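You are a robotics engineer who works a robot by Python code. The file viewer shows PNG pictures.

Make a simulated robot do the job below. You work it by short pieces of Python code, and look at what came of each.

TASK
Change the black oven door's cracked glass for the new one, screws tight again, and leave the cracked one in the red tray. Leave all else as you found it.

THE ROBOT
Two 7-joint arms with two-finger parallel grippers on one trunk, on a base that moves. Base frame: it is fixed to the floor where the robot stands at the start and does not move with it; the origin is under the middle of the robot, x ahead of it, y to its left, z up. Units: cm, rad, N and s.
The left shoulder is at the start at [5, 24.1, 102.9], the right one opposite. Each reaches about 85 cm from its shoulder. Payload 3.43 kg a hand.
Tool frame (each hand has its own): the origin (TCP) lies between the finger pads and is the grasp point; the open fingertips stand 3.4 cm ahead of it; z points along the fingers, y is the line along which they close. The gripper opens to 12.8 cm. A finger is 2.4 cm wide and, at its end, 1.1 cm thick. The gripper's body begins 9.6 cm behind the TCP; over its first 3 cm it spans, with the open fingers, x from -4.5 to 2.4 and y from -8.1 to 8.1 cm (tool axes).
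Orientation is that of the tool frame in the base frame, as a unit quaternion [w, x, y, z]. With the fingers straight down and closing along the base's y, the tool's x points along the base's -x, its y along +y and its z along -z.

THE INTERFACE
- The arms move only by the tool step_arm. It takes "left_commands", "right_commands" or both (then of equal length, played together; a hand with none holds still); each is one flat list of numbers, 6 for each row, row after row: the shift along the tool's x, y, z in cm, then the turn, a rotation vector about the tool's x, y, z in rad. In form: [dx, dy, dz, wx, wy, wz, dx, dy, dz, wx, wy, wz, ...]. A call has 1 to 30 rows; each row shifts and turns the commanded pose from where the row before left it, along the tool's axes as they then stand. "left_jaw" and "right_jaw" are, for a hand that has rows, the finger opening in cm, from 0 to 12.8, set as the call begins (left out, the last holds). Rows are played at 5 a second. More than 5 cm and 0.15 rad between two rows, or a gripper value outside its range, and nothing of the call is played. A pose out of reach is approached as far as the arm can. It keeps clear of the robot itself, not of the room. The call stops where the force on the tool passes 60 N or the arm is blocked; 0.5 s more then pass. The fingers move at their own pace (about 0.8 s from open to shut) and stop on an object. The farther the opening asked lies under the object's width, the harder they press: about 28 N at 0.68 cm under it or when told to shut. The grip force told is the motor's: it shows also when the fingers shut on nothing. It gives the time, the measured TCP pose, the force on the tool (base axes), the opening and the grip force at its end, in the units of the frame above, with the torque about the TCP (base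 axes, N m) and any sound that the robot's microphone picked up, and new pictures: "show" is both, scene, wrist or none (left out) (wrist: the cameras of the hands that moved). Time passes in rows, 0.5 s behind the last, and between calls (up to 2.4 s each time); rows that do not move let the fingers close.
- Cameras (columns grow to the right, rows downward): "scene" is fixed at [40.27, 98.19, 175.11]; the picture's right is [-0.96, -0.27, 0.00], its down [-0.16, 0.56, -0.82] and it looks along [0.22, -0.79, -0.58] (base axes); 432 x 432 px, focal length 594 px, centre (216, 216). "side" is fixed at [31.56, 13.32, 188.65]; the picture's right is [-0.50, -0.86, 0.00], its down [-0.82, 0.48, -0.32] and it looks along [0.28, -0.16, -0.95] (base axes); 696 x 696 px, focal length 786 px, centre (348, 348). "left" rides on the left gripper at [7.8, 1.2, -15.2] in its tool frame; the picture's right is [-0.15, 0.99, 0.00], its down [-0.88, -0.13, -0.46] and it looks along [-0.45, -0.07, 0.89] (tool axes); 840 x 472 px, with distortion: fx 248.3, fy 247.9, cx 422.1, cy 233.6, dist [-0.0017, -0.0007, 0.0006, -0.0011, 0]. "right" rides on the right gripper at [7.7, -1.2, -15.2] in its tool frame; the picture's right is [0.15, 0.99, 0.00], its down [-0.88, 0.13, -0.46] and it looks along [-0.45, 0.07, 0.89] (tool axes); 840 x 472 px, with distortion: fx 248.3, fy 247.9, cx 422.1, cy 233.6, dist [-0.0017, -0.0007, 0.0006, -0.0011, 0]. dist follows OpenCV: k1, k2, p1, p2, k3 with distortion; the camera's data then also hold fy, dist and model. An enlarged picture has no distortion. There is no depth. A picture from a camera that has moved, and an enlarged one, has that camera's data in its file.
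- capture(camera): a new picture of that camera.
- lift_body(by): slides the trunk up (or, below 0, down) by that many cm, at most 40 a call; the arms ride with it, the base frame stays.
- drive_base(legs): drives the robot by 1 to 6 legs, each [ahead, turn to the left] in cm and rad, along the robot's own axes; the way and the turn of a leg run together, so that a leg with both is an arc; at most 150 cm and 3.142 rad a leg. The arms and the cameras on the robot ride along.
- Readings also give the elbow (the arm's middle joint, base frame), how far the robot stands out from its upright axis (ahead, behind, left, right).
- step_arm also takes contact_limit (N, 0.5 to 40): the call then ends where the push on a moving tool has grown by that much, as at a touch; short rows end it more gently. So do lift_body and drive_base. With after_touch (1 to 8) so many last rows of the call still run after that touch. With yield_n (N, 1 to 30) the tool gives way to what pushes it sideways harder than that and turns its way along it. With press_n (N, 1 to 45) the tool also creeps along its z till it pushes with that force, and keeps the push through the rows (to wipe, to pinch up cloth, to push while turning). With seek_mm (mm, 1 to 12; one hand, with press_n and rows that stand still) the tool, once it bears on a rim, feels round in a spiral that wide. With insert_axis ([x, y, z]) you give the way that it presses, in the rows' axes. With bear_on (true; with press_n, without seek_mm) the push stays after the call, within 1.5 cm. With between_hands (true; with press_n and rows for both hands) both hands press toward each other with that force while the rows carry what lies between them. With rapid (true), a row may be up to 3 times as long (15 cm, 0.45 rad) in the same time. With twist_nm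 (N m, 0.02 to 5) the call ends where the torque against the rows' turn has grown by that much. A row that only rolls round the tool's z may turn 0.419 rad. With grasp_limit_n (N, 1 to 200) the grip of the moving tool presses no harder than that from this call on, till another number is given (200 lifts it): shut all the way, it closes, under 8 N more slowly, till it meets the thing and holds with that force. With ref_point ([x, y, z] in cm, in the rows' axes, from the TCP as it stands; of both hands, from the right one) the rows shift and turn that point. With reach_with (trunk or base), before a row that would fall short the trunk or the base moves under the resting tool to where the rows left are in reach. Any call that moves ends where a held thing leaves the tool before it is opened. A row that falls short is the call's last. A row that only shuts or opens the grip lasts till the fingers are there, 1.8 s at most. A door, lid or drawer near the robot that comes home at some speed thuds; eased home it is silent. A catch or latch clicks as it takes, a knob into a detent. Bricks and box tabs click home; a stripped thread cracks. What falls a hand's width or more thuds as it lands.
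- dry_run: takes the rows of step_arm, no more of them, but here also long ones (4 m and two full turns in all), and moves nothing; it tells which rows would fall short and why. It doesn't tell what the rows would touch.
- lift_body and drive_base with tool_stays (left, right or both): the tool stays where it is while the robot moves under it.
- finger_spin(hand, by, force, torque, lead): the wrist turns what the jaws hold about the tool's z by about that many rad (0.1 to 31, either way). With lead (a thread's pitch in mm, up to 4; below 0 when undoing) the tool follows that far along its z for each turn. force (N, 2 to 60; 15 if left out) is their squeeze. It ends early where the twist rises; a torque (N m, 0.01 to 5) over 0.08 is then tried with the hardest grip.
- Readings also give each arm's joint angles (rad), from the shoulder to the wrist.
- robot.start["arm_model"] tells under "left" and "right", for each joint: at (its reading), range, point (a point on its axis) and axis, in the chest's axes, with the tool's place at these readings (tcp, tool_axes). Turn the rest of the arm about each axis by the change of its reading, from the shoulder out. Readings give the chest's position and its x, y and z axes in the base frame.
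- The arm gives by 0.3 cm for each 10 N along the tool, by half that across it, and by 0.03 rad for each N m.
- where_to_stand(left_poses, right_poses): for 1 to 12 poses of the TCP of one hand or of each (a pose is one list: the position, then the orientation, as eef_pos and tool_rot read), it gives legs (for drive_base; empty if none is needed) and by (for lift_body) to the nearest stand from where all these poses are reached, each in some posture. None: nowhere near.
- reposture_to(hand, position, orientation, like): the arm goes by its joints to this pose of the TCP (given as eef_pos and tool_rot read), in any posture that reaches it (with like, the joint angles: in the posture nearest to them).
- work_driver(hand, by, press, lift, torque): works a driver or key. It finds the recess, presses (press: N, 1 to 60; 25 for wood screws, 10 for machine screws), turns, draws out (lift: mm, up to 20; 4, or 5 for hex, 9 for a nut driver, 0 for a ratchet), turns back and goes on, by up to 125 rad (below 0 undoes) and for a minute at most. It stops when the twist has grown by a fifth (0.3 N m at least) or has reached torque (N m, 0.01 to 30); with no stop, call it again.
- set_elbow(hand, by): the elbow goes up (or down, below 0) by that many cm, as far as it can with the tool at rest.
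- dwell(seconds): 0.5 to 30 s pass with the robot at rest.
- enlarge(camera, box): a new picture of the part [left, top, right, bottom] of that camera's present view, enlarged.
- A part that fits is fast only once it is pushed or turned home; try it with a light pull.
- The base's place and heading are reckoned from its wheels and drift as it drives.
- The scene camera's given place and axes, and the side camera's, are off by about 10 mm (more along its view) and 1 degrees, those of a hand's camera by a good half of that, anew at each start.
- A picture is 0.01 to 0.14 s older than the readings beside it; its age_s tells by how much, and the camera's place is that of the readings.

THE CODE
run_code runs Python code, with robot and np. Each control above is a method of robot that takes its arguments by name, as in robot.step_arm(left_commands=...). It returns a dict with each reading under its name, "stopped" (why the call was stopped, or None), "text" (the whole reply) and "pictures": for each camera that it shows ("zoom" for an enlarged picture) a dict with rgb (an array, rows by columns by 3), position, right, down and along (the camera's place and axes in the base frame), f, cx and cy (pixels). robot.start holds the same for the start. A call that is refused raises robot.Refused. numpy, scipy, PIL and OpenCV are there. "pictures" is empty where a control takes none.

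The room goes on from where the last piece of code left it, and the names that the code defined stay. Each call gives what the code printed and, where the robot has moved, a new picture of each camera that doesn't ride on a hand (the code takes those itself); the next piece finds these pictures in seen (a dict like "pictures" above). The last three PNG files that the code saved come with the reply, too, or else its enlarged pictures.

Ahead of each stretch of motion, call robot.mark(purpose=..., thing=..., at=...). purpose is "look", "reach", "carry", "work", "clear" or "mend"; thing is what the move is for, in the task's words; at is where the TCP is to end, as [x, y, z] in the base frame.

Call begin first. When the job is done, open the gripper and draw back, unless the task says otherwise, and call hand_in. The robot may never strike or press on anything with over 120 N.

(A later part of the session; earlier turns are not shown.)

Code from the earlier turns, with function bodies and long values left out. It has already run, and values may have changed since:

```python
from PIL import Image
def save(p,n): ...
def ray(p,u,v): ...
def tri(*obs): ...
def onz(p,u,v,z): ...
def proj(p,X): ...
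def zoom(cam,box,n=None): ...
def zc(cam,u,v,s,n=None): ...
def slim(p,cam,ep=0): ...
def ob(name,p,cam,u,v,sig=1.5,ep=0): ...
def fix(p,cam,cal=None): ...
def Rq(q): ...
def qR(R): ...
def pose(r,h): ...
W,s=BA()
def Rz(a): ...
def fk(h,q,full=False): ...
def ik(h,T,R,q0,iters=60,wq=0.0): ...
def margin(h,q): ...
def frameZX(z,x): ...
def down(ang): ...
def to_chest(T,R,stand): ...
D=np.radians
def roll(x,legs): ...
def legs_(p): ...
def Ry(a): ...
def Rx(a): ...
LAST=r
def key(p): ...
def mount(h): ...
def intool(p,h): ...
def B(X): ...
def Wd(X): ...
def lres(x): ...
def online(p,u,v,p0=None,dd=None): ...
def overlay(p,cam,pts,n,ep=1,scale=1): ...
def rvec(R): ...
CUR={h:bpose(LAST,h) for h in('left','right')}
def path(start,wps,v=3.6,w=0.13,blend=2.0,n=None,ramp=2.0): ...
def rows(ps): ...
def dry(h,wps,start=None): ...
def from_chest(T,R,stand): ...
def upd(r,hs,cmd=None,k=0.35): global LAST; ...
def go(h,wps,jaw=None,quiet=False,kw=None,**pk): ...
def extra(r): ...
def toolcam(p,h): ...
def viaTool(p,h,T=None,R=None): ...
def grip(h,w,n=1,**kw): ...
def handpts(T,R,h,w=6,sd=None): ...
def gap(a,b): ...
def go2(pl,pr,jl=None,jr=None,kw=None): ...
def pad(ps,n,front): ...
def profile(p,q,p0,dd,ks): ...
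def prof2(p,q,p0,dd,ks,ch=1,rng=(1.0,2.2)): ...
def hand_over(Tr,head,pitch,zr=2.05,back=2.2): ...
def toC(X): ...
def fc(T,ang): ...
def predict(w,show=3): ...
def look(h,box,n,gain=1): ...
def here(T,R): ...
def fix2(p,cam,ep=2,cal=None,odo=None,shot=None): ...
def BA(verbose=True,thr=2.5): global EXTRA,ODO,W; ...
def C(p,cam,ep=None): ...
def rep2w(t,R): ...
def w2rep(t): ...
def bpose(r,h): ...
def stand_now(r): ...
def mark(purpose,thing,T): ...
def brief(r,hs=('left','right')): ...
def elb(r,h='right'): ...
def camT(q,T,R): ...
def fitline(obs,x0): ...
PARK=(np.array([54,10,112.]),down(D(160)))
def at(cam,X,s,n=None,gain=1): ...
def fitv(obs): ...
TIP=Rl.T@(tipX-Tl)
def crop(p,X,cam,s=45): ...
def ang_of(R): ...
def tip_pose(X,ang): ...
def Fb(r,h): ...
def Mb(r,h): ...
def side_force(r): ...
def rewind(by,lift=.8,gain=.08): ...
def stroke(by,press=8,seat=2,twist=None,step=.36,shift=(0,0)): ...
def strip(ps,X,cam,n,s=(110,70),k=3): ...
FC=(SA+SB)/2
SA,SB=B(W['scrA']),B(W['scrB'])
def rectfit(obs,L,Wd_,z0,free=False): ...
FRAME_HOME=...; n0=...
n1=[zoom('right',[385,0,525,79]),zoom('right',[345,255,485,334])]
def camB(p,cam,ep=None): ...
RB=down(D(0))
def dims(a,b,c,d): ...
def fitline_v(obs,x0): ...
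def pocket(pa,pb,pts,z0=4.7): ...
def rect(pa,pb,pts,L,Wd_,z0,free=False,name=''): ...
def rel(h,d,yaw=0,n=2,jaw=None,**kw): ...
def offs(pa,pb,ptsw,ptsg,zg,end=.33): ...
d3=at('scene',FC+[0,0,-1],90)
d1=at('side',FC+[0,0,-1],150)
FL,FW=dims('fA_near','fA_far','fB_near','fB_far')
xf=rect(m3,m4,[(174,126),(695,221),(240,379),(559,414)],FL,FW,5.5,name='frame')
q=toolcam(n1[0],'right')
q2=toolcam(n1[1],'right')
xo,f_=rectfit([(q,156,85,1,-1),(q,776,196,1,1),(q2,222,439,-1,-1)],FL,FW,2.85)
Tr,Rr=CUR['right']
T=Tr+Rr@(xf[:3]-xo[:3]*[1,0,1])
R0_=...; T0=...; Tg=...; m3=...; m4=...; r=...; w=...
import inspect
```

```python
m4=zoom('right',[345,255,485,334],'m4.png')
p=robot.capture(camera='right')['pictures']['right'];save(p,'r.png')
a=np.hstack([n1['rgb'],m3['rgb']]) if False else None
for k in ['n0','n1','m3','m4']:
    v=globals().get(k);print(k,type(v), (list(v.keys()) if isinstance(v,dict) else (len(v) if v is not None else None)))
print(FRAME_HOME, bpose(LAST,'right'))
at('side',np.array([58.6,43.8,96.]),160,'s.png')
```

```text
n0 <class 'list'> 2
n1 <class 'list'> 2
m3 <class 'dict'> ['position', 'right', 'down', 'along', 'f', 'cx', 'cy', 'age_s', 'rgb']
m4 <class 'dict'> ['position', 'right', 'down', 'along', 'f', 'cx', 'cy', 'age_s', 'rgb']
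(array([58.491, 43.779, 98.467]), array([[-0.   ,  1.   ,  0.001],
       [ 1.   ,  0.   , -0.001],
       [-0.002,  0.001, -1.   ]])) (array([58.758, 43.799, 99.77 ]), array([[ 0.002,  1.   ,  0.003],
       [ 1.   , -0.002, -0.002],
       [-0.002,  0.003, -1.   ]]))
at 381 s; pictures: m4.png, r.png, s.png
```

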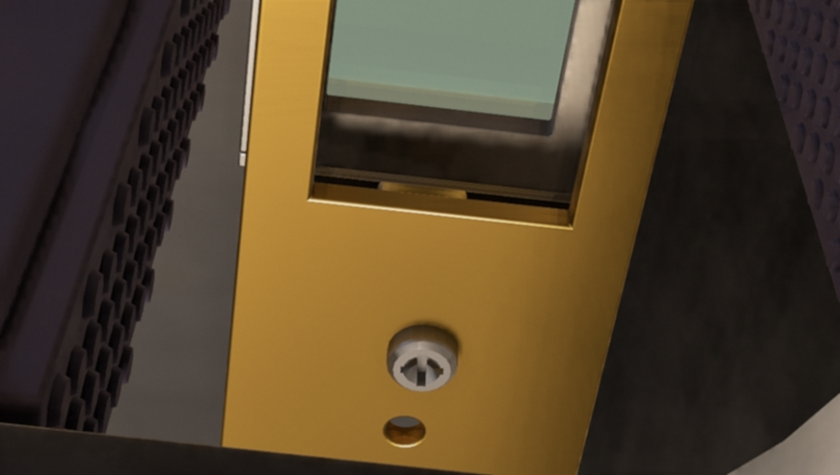

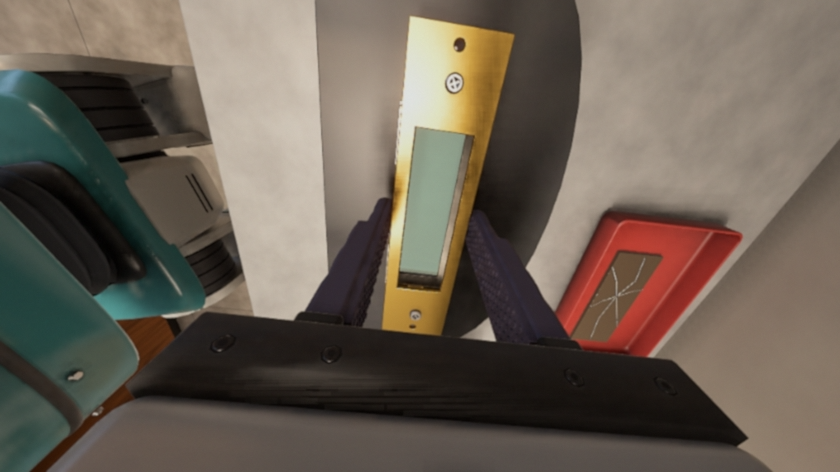

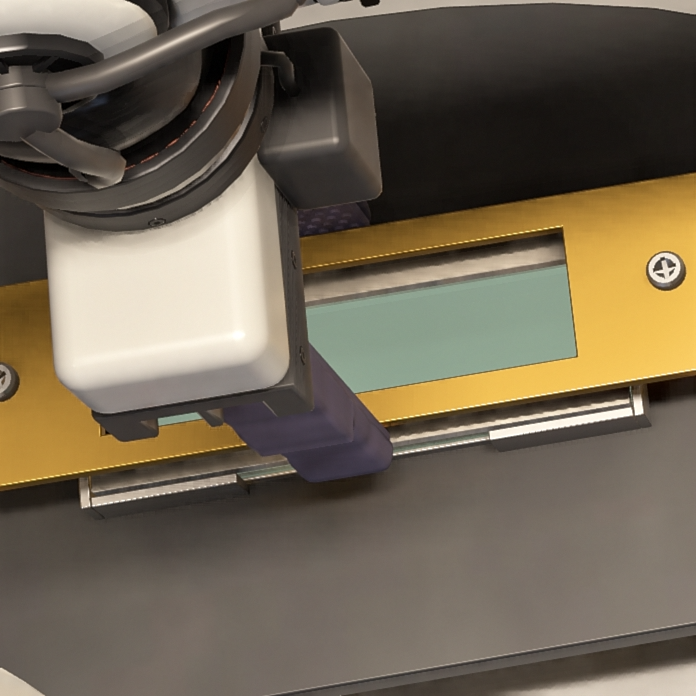

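```python
def im(p): return np.asarray(p['rgb']).astype('uint8')
A=np.vstack([np.hstack([im(n0[0]),im(n0[1])]),np.hstack([im(n1[0]),im(n1[1])]),np.hstack([im(m3),im(m4)])])
Image.fromarray(A).save('cmp.png');print(A.shape)
```

```text
(1425, 1680, 3)
at 381 s; pictures: cmp.png
```

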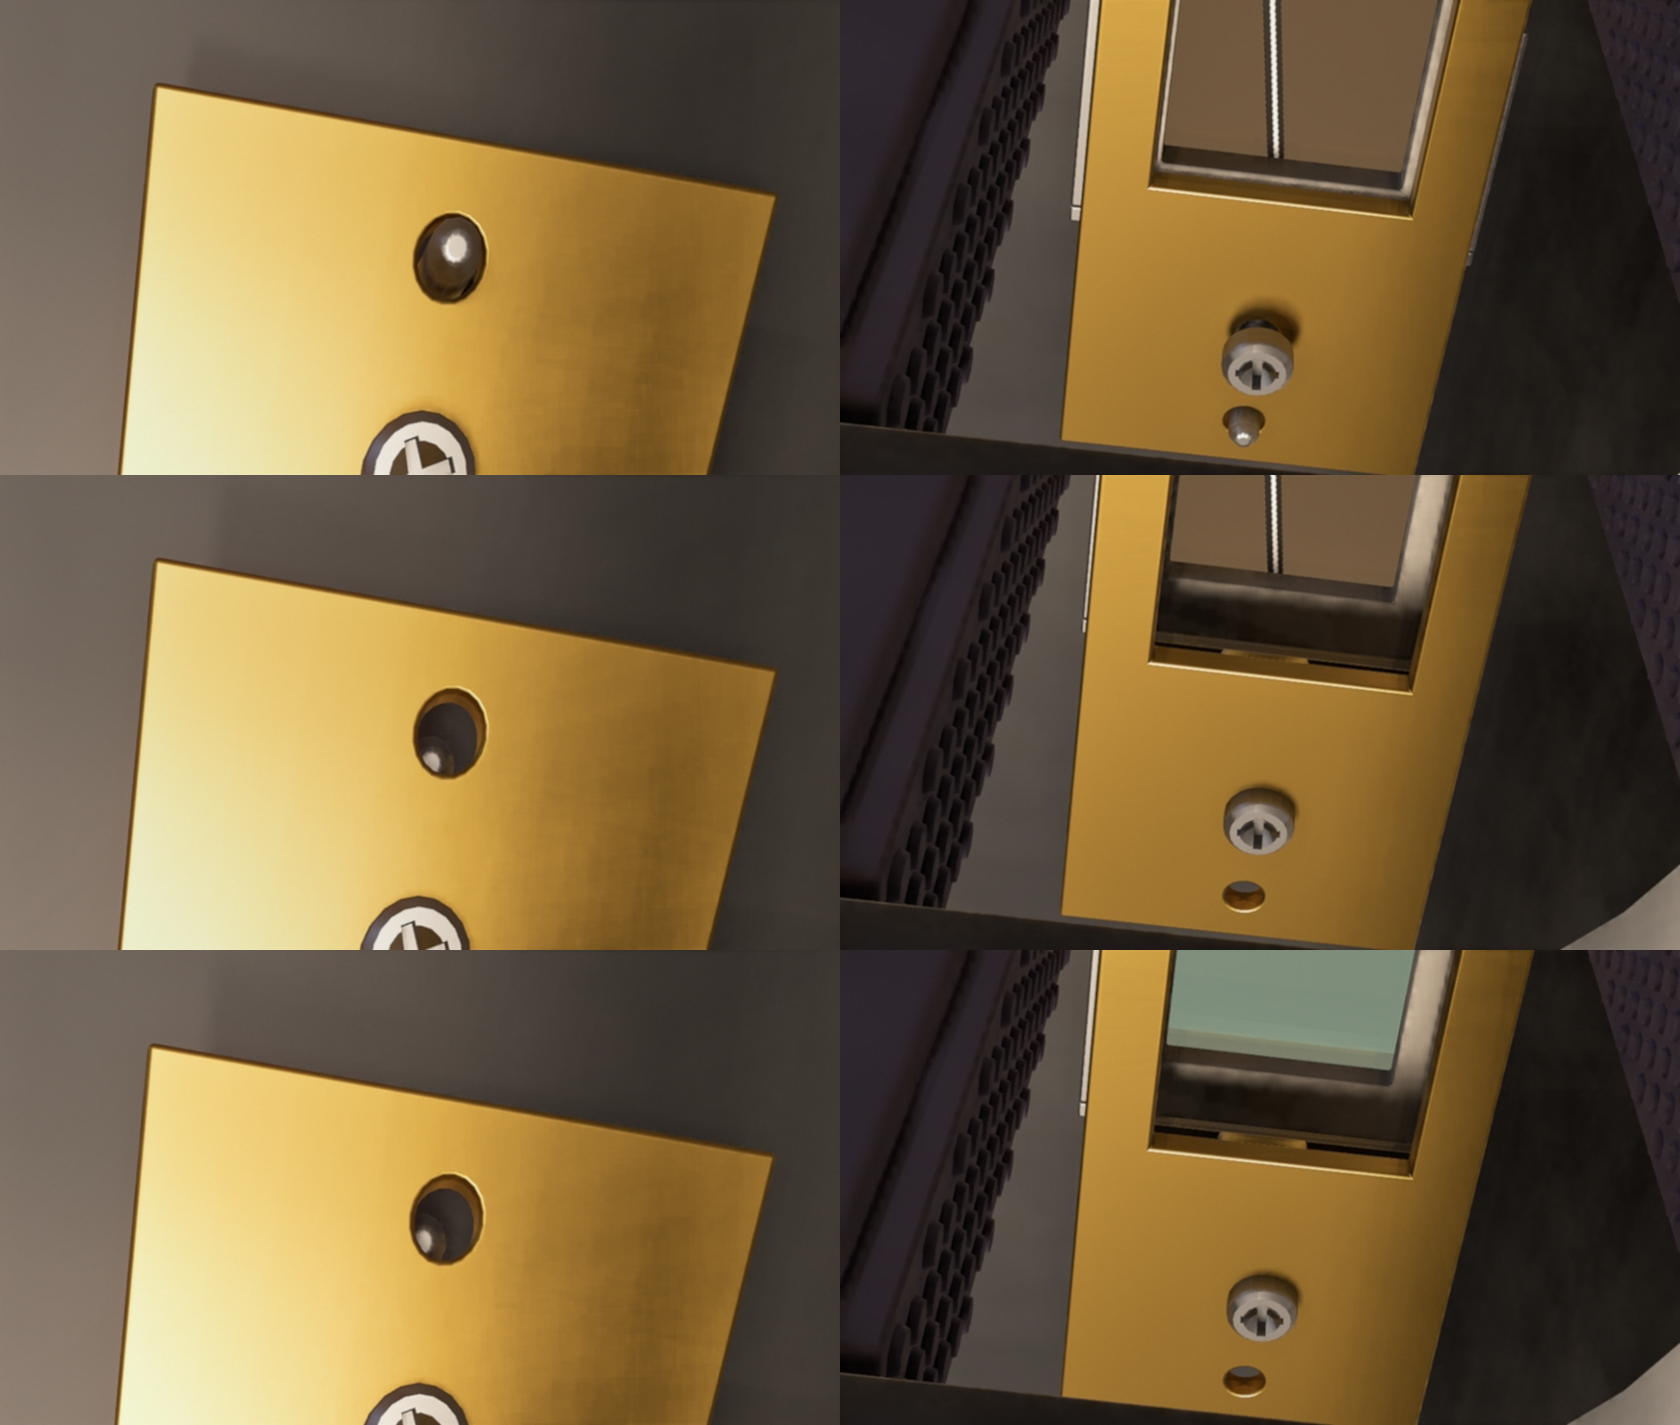

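```python
mark('carry','door frame',FRAME_HOME[0])
n=9
cmd=[]
for k in range(n):
    cmd+=[0.,(-0.03 if k<2 else 0.),0.17,0,0,0]
r=robot.step_arm(right_commands=[float(x) for x in cmd],contact_limit=4.0);upd(r,['right']);brief(r,['right']);extra(r)
m5=zoom('right',[385,0,525,79]);m6=zoom('right',[345,255,485,334])
A=np.vstack([np.hstack([im(n0[0]),im(n0[1])]),np.hstack([im(m5),im(m6)])]);Image.fromarray(A).save('cmp.png')
```

```text
t 383.1 stopped: None
  right [58.618 43.938 98.24 ] z [ 0.003 -0.002 -1.   ] x [ 0.002  1.    -0.002] F [0.5, -0.4, -0.5] M [-0.04, -0.03, 0.01] w 5.77 g 14.3 q [1.534, 0.232, -1.532, 1.607, -1.609, 1.606, 0.084]
   >> right joints allow a turn about the tool's z of: [2.967, -2.967]
at 383 s; pictures: scene, side, cmp.png
```

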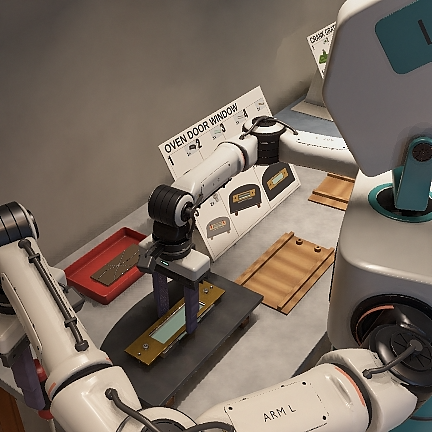

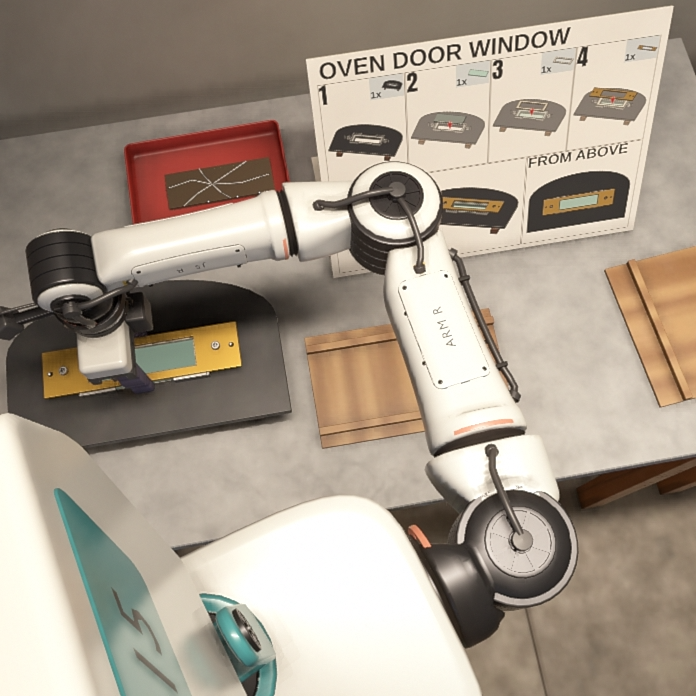

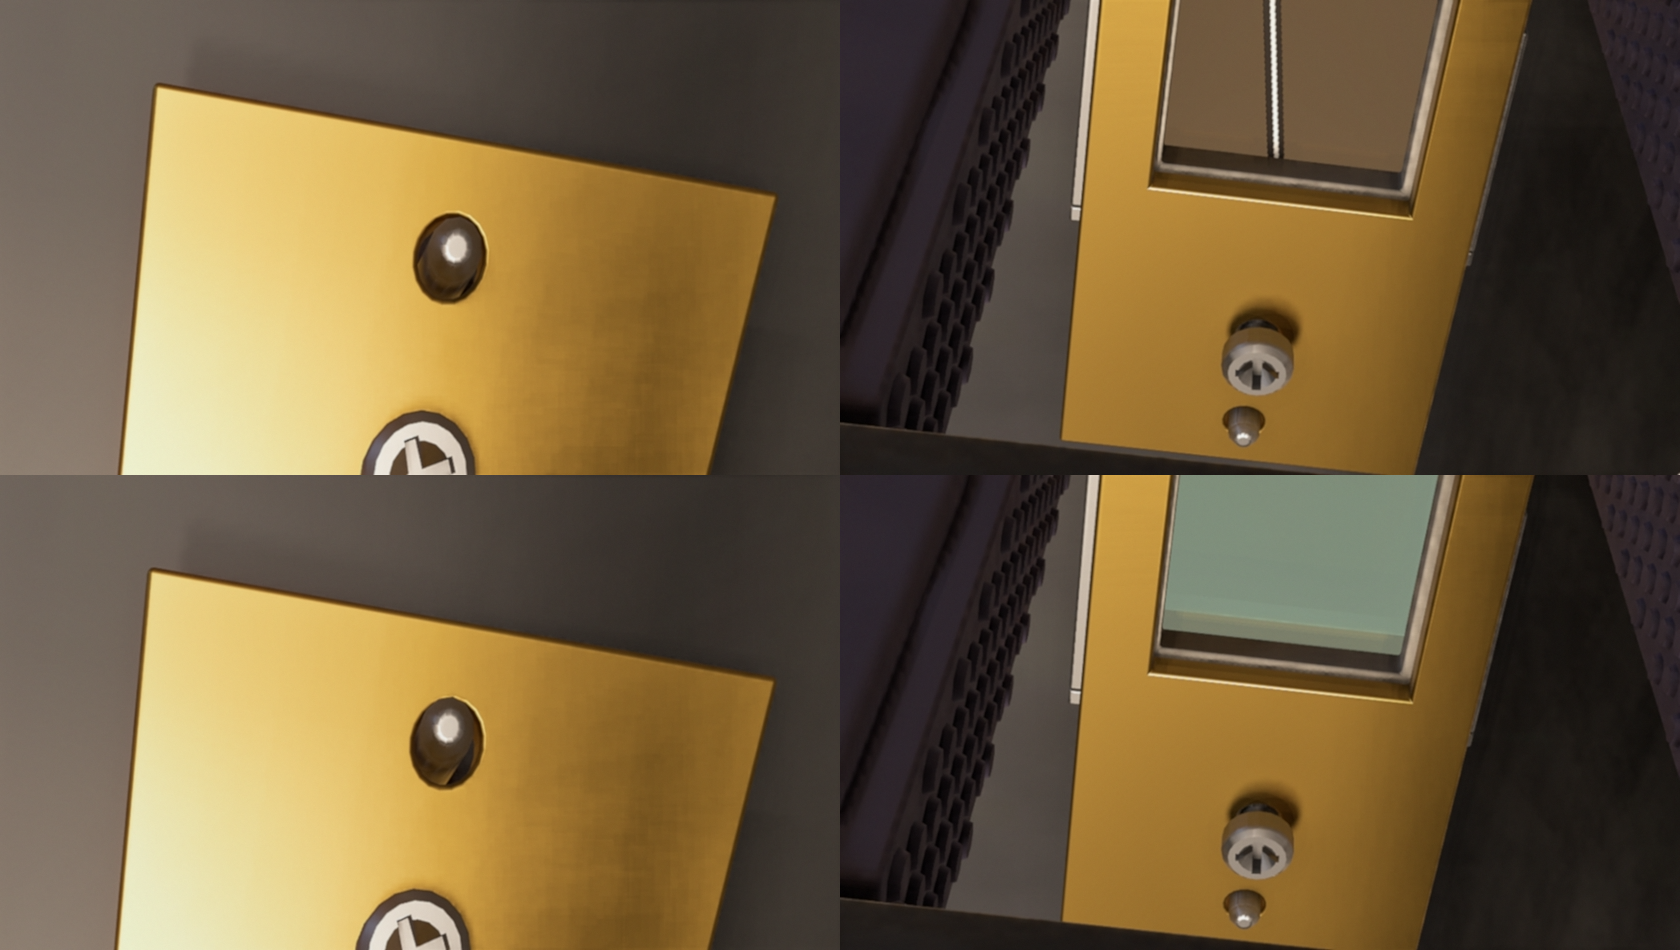

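```python
mark('work','door frame',FRAME_HOME[0]-[0,0,.3])
r=robot.step_arm(right_commands=[0,0,.08,0,0,0]*4,contact_limit=4.0);upd(r,['right']);brief(r,['right']);extra(r)
m5=zoom('right',[385,0,525,79]);m6=zoom('right',[345,255,485,334])
A=np.vstack([np.hstack([im(n0[0]),im(n0[1])]),np.hstack([im(m5),im(m6)])]);Image.fromarray(A).save('cmp.png')
```

```text
t 384.3 stopped: stopped in row 4 (right hand): the force on the tool changed by as much as was asked; the commanded pose now lies on the row's line, as far along as the tool got
  right [58.618 43.938 98.24 ] z [ 0.002 -0.004 -1.   ] x [ 0.002  1.    -0.004] F [-0.4, 0.3, -1.6] M [-0.02, -0.04, -0.01] w 5.77 g 14.1 q [1.534, 0.232, -1.534, 1.607, -1.609, 1.606, 0.084]
   >> right joints allow a turn about the tool's z of: [2.967, -2.967]
   >> stopped in row 4 (right hand): the force on the tool changed by as much as was asked; the commanded pose now lies on the row's line, as far along as the tool got
at 384 s; pictures: scene, side, cmp.png
```

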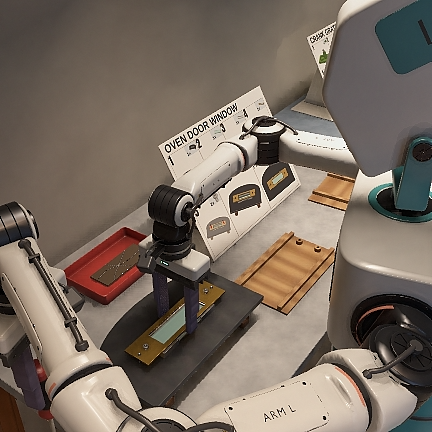

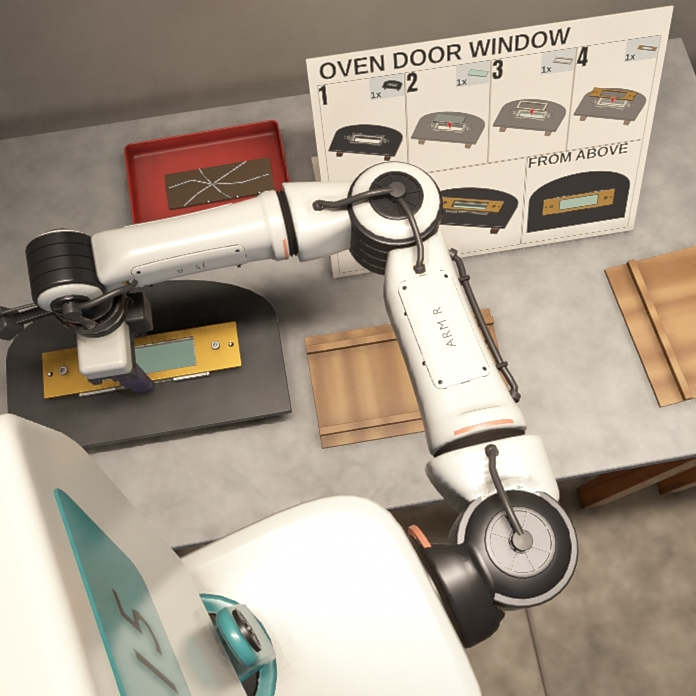

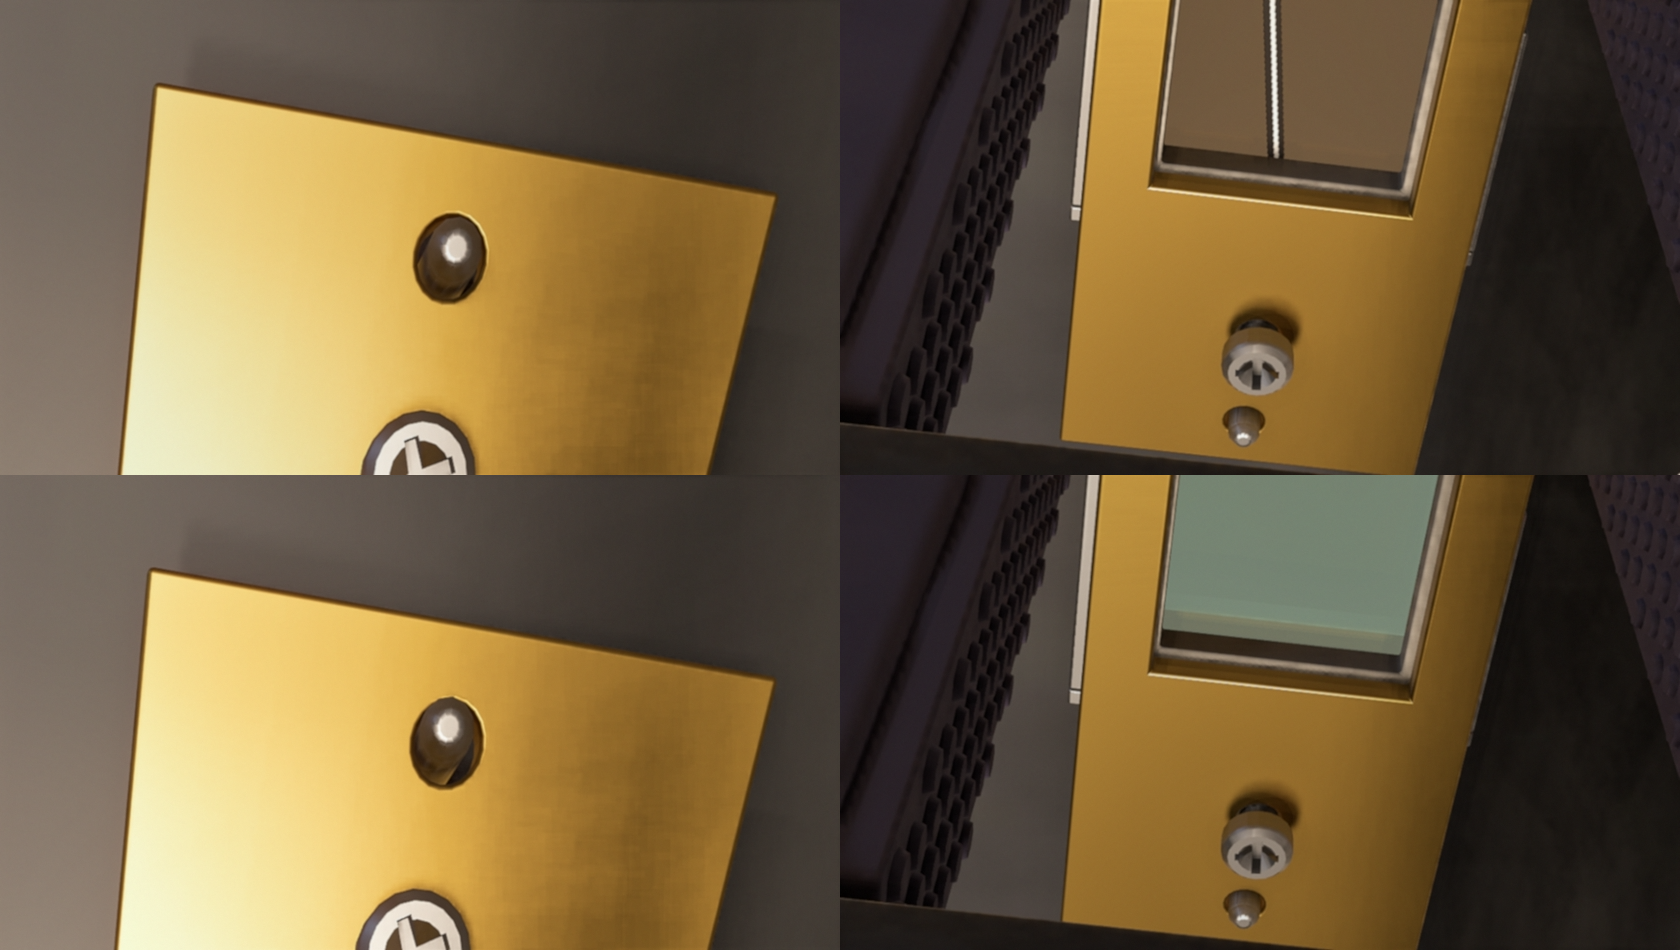

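```python
T,R=CUR['right']
pr=path(CUR['right'],[(T+[0,0,5],R,1.6),(np.array([57,33,109.]),down(np.radians(115))),PARK],v=3.4)
tA=tip_pose([SA[0],SA[1],97.6],np.radians(268))
pl=path(CUR['left'],[(np.array([55.5,70,117.]),down(np.radians(215))),(tA[0]+[0,1,1.5],down(np.radians(264))),(tA[0],tA[1],2)],v=3.0)
print(len(pr),len(pl))
n=max(len(pr),len(pl)+4);pr=pad(pr,n,False);pl=pad(pl,n,True)
g=[gap(handpts(*a,'left',2.9,'axial'),handpts(*b,'right',7.2)) for a,b in zip(pl,pr)];print(np.round(g,1))
print(robot.dry_run(left_commands=rows(pl),right_commands=rows(pr))['text'])
assert min(g)>4
mark('clear','door frame',PARK[0])
r=grip('right',7.2)
r=go2(pl,pr)
pA=at('left',SA+[0,0,1],140,'a.png')
pR=at('right',SA+[0,0,1],110,'b.png')
```

```text
16 14
[15.  14.8 14.  13.5 14.6 16.9 18.8 20.6 23.  23.9 24.6 25.7 26.4 26.  25.2 23.9 22.9 22.7]
every row is in reach
t 384.9 stopped: None
  right [58.654 43.93  98.25 ] z [ 0.001  0.002 -1.   ] x [0.003 1.    0.002] F [-0.1, -0.2, 0.3] M [0.04, 0.02, -0.02] w 7.16 g 0.0 q [1.532, 0.237, -1.531, 1.607, -1.607, 1.602, 0.08]
   >> right joints allow a turn about the tool's z of: [2.967, -2.967]
t 388.7 stopped: None
  left [ 58.546  52.983 115.27 ] z [-0.003  0.002 -1.   ] x [-0.036 -0.999 -0.002] F [0.1, -0.7, -0.5] M [-0.03, 0.01, 0.02] w 2.89 g 27.9 q [2.025, 0.401, -1.663, 1.518, 1.983, -1.681, 2.375]
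  right [ 53.821   9.874 111.84 ] z [-0.002  0.006 -1.   ] x [-0.94   0.341  0.004] F [-0.1, -0.7, 0.4] M [0.02, 0.02, 0.01] w 7.16 g 0.1 q [1.689, 1.367, -1.159, 2.281, -1.187, 1.937, -1.522]
   >> left joints allow a turn about the tool's z of: [5.411, -0.698]
   >> right joints allow a turn about the tool's z of: [4.538, -1.396]
at 389 s; pictures: scene, side, a.png, b.png
```

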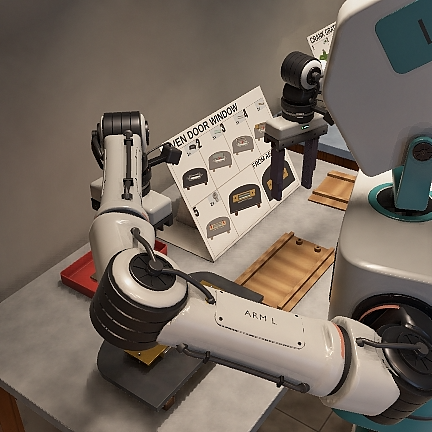

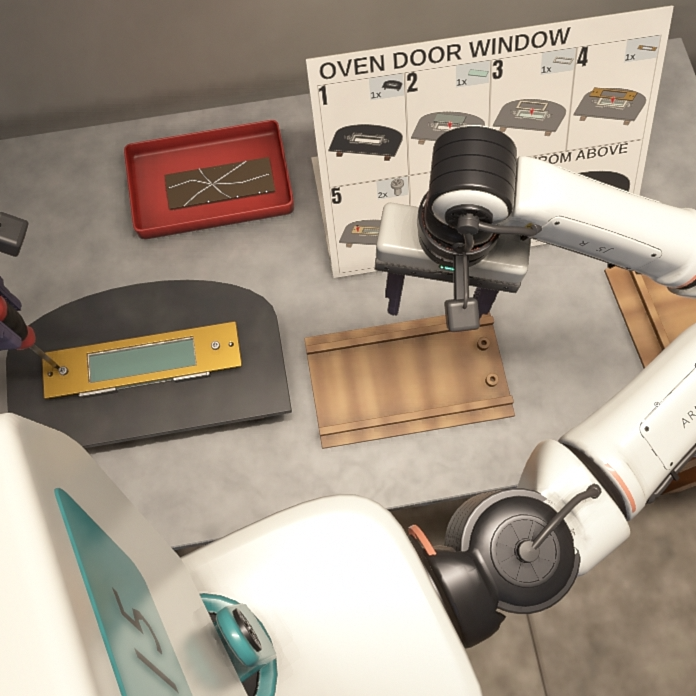

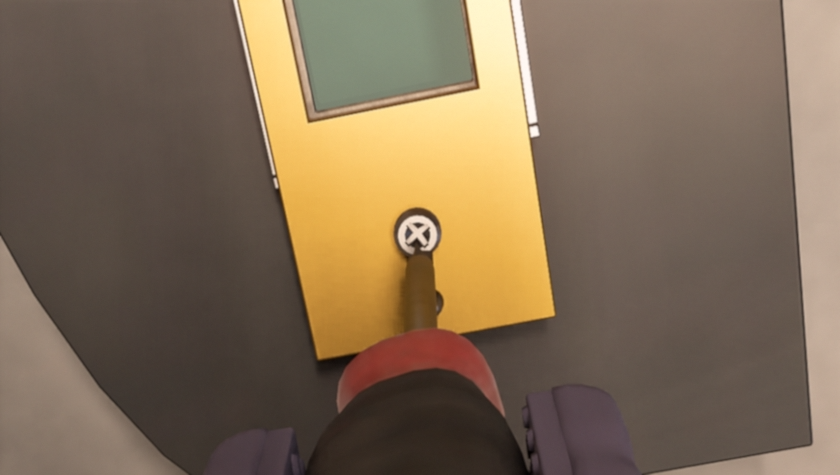

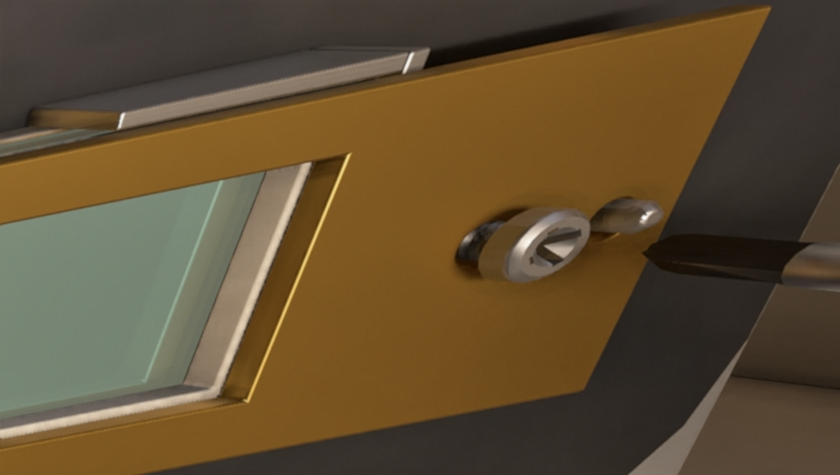

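```python
pA2=at('left',SA+[0,0,1],70,'a.png')
pR2=at('right',SA+[0,0,1],70,'b.png')
cl=viaTool(pA,'left');cr=viaTool(pR,'right')
T,R=CUR['left'];tip=T+R@TIP;print('tip',tip,proj(cl,tip),proj(cr,tip))
print('tip tri',tri((cl,418,243),(cr,644,253)))
print('head tri',tri((cl,418,235),(cr,548,245)))
print('pin tri',tri((cl,434,303),(cr,652,212)))
for z in (95.6,96.35,97.4): print(z,proj(cr,[SA[0],SA[1],z]),proj(cl,[SA[0],SA[1],z]))
```

```text
tip [58.585 53.069 97.532] [418.216 251.057] [699.804 252.967]
tip tri (array([58.602, 52.998, 97.032]), array([0.028, 0.028]))
head tri (array([58.619, 53.058, 95.941]), array([0.037, 0.037]))
pin tri (array([58.53 , 54.749, 95.679]), array([0.02, 0.02]))
95.6 [518.532 240.255] [416.154 230.468]
96.35 [584.758 246.097] [416.242 237.72 ]
97.4 [682.986 254.763] [416.372 248.368]
at 389 s; pictures: a.png, b.png
```

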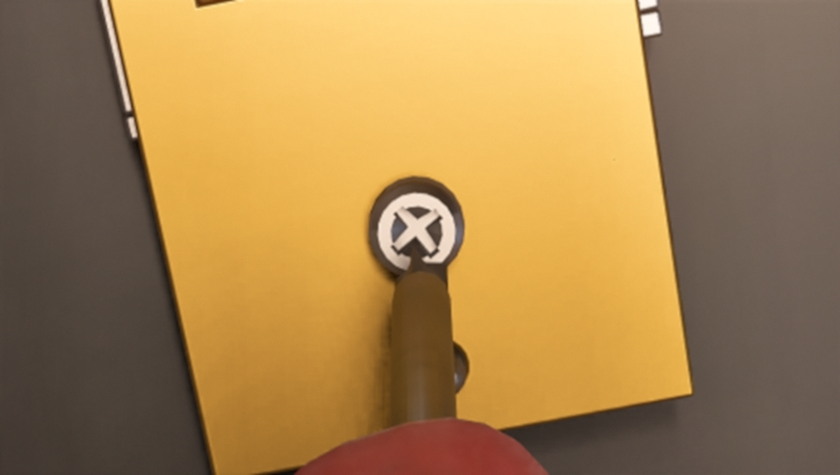

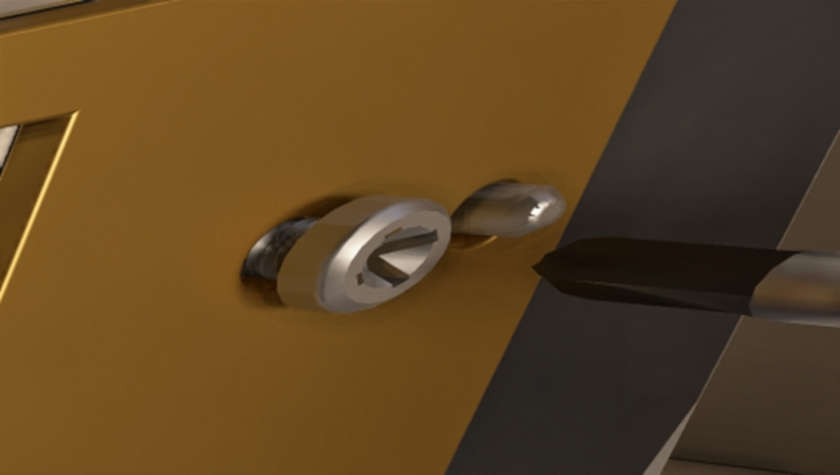

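```python
T,R=CUR['left']
mark('work','screw A of the door frame',tip_pose([SA[0],SA[1],96.15],np.radians(268))[0])
d=R.T@np.array([0.015,0.04,-1.15])
r=rel('left',d,n=3,contact_limit=3)
b0=at('right',SA+[0,0,1],70)
r=stroke(1.5*np.pi,press=7,seat=3,twist=0.3);extra(r)
b1=at('right',SA+[0,0,1],70)
Image.fromarray(np.vstack([im(b0),im(b1)])).save('b.png')
pA=at('left',SA+[0,0,1],140,'a.png')
```

```text
t 390.0 stopped: stopped in row 3 (left hand): the force on the tool changed by as much as was asked; the commanded pose now lies on the row's line, as far along as the tool got
  left [ 58.493  53.231 114.4  ] z [ 0.  0. -1.] x [-0.039 -0.999  0.   ] F [-0.3, 0.3, 0.6] M [0.02, -0.02, -0.01] w 2.89 g 28.0 q [2.011, 0.412, -1.667, 1.538, 1.969, -1.667, 2.379]
stroke 4.71 stop None tip [58.547 53.021 96.166] ang -2.6 F [-1.7, -0.7, 6.2] M [-0.28, 0.03, 0.01] q7 -2.264
   >> left joints allow a turn about the tool's z of: [0.698, -5.236]
at 394 s; pictures: scene, side, b.png, a.png
```

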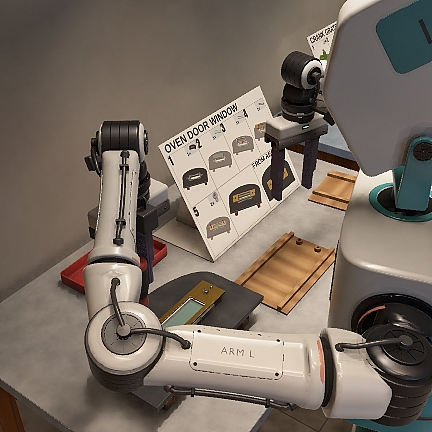

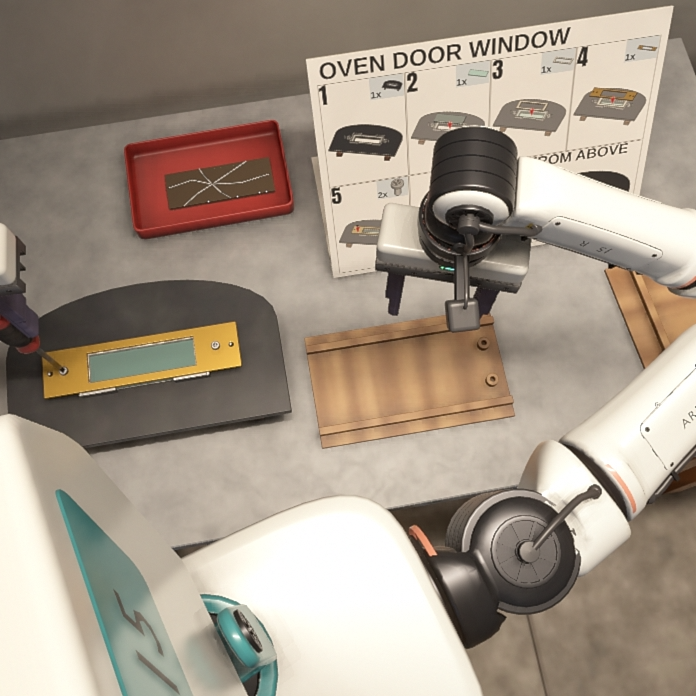

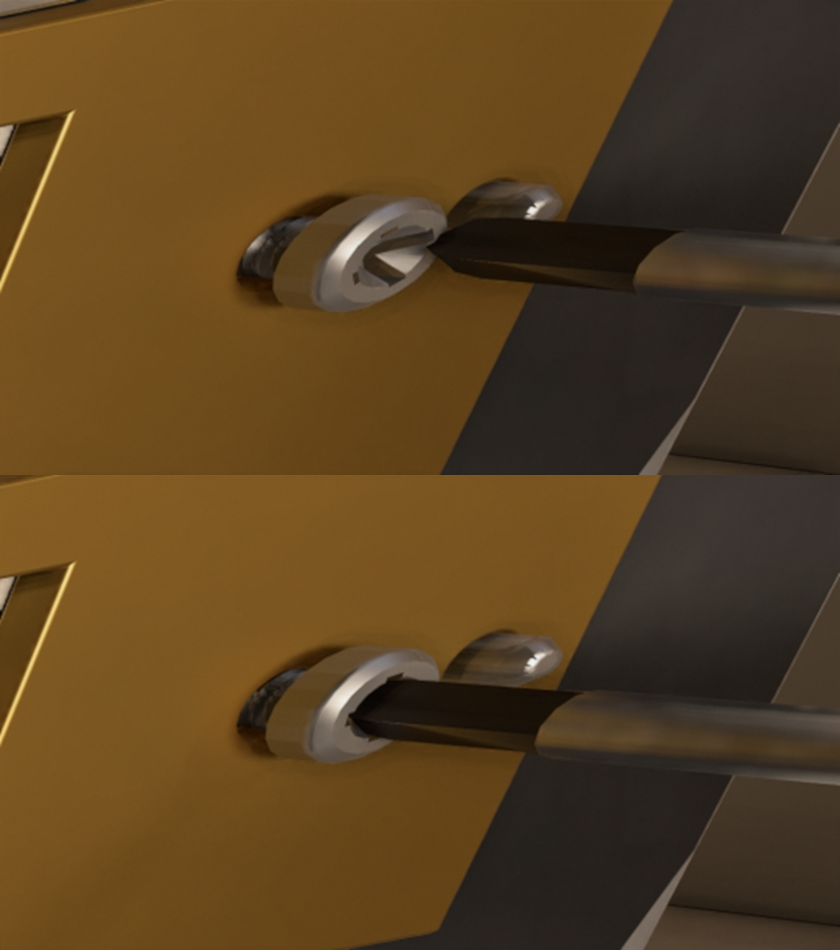

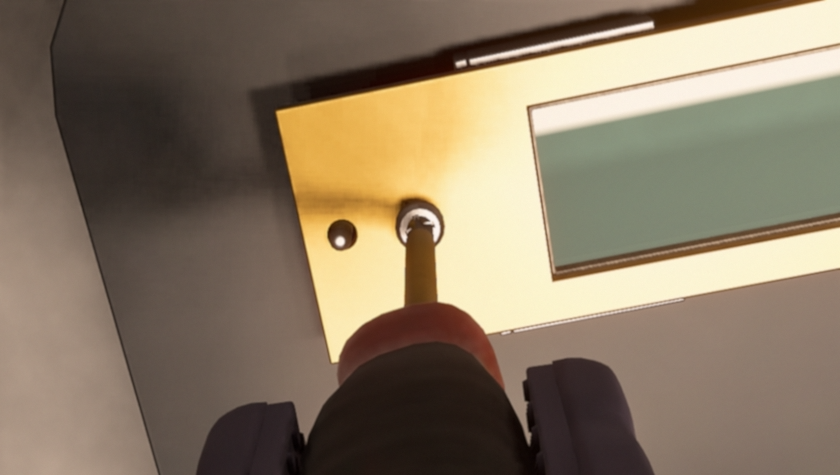

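```python
p0=robot.capture(camera='right')['pictures']['right'];u,v=proj(camB(p0,'right'),SA+[0,0,1]);u,v=int(u),int(v)
BOXA=[u-35,v-20,u+35,v+19];print(BOXA)
ims=[im(zoom('right',BOXA))[120:360]]
for i in range(2):
    r=rewind(-1.5*np.pi,lift=.9,gain=.09)
    r=stroke(1.5*np.pi,press=8,seat=3,twist=0.25);extra(r)
    ims.append(im(zoom('right',BOXA))[120:360])
    if r['stopped']: break
Image.fromarray(np.vstack(ims)).save('b.png')
```

```text
[780, 121, 850, 160]
Traceback (most recent call last):
  File "code118", line 3, in <module>
    ims=[im(zoom('right',BOXA))[120:360]]
            ~~~~^^^^^^^^^^^^^^
  File "code5", line 25, in zoom
    p=robot.enlarge(camera=cam,box=[int(round(b)) for b in box])['pictures']['zoom']
      ~~~~~~~~~~~~~^^^^^^^^^^^^^^^^^^^^^^^^^^^^^^^^^^^^^^^^^^^^^
Refused: 850 is not a number from 0 to 840
at 394 s; pictures: none, as the robot has not moved
```

```python
BOXA=[770,121,840,160]
ims=[im(zoom('right',BOXA))[120:360]]
for i in range(2):
    r=rewind(-1.5*np.pi,lift=.9,gain=.09)
    r=stroke(1.5*np.pi,press=8,seat=3,twist=0.25);extra(r)
    ims.append(im(zoom('right',BOXA))[120:360])
    if r['stopped']: break
Image.fromarray(np.vstack(ims)).save('b.png')
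```

```text
rewind f [-0.026 -1.456] stop None tip [58.385 53.125 96.816] z [-0.003  0.002 -1.   ] ang -92.1 F [0.1, -0.6, -0.5] q7 2.285
stroke 4.71 stop None tip [58.589 53.064 96.016] ang -2.1 F [0.4, -0.3, 8.4] M [-0.11, 0.02, 0.03] q7 -2.262
   >> left joints allow a turn about the tool's z of: [0.698, -5.76]
rewind f [ 0.209 -0.494] stop None tip [58.622 53.206 96.577] z [-0.002  0.004 -1.   ] ang -92.1 F [0.7, -0.4, -0.3] q7 2.307
stroke 4.71 stop None tip [58.519 53.093 95.886] ang -2.0 F [-0.4, -0.8, 6.4] M [-0.06, 0.01, 0.01] q7 -2.253
   >> left joints allow a turn about the tool's z of: [0.698, -5.76]
at 410 s; pictures: scene, side, b.png
```

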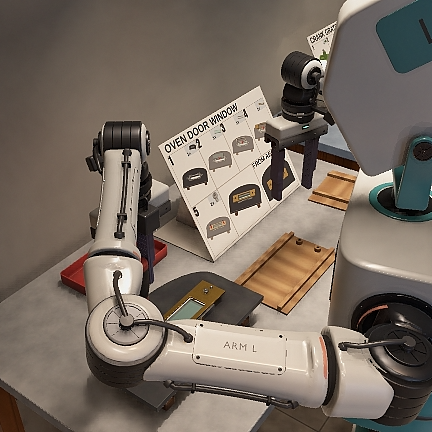

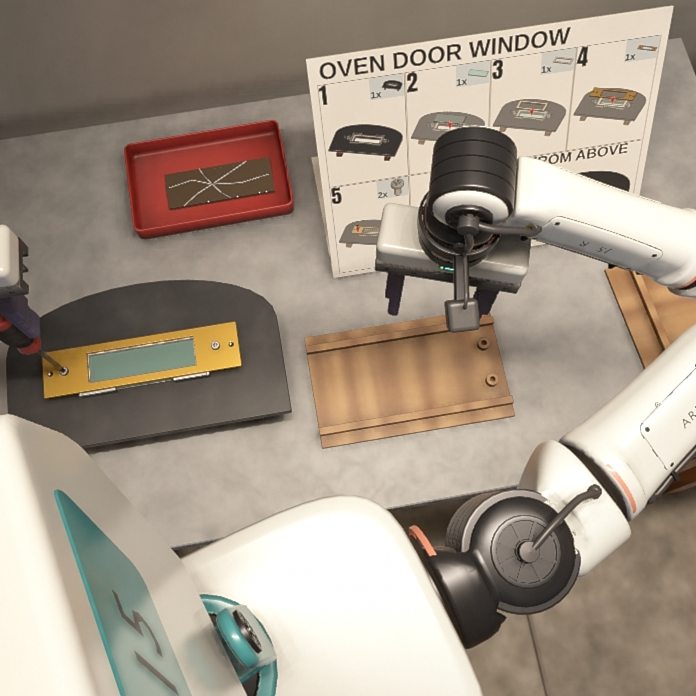

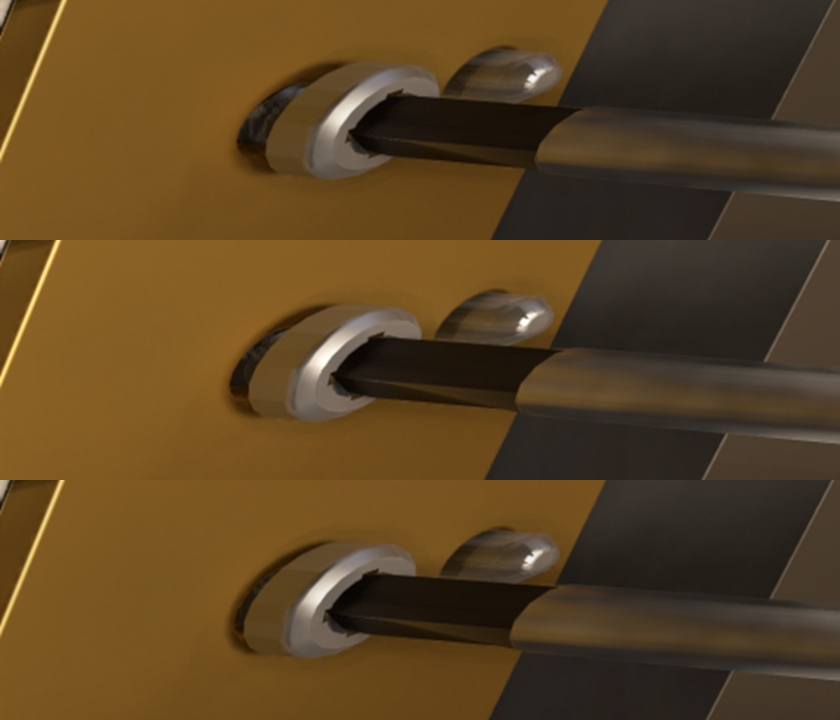

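```python
ims=[ims[-1]]
for i in range(2):
    r=rewind(-1.5*np.pi,lift=.9,gain=.07)
    r=stroke(1.5*np.pi,press=8,seat=2,twist=0.15);extra(r)
    ims.append(im(zoom('right',BOXA))[120:360])
    if r['stopped']: break
Image.fromarray(np.vstack(ims)).save('b.png')
c=zoom('side',[325,150,445,270],'c.png')
```

```text
rewind f [ 0.031 -0.472] stop None tip [58.425 53.023 96.476] z [-0.007  0.    -1.   ] ang -92.1 F [0.3, -0.1, -1.2] q7 2.26
stroke 4.71 stop None tip [58.566 53.018 95.836] ang -1.9 F [0.6, -0.3, 6.2] M [0.04, 0.06, 0.02] q7 -2.267
   >> left joints allow a turn about the tool's z of: [0.698, -5.411]
rewind f [-0.128  0.05 ] stop None tip [58.48  52.99  96.426] z [ 0.002 -0.001 -1.   ] ang -92.2 F [-0.4, -1.1, -0.8] q7 2.288
stroke 4.71 stop None tip [58.63  52.895 95.766] ang -2.1 F [-0.1, -0.9, 5.7] M [0.05, -0.06, -0.01] q7 -2.255
   >> left joints allow a turn about the tool's z of: [0.698, -5.76]
at 425 s; pictures: scene, side, b.png, c.png
```

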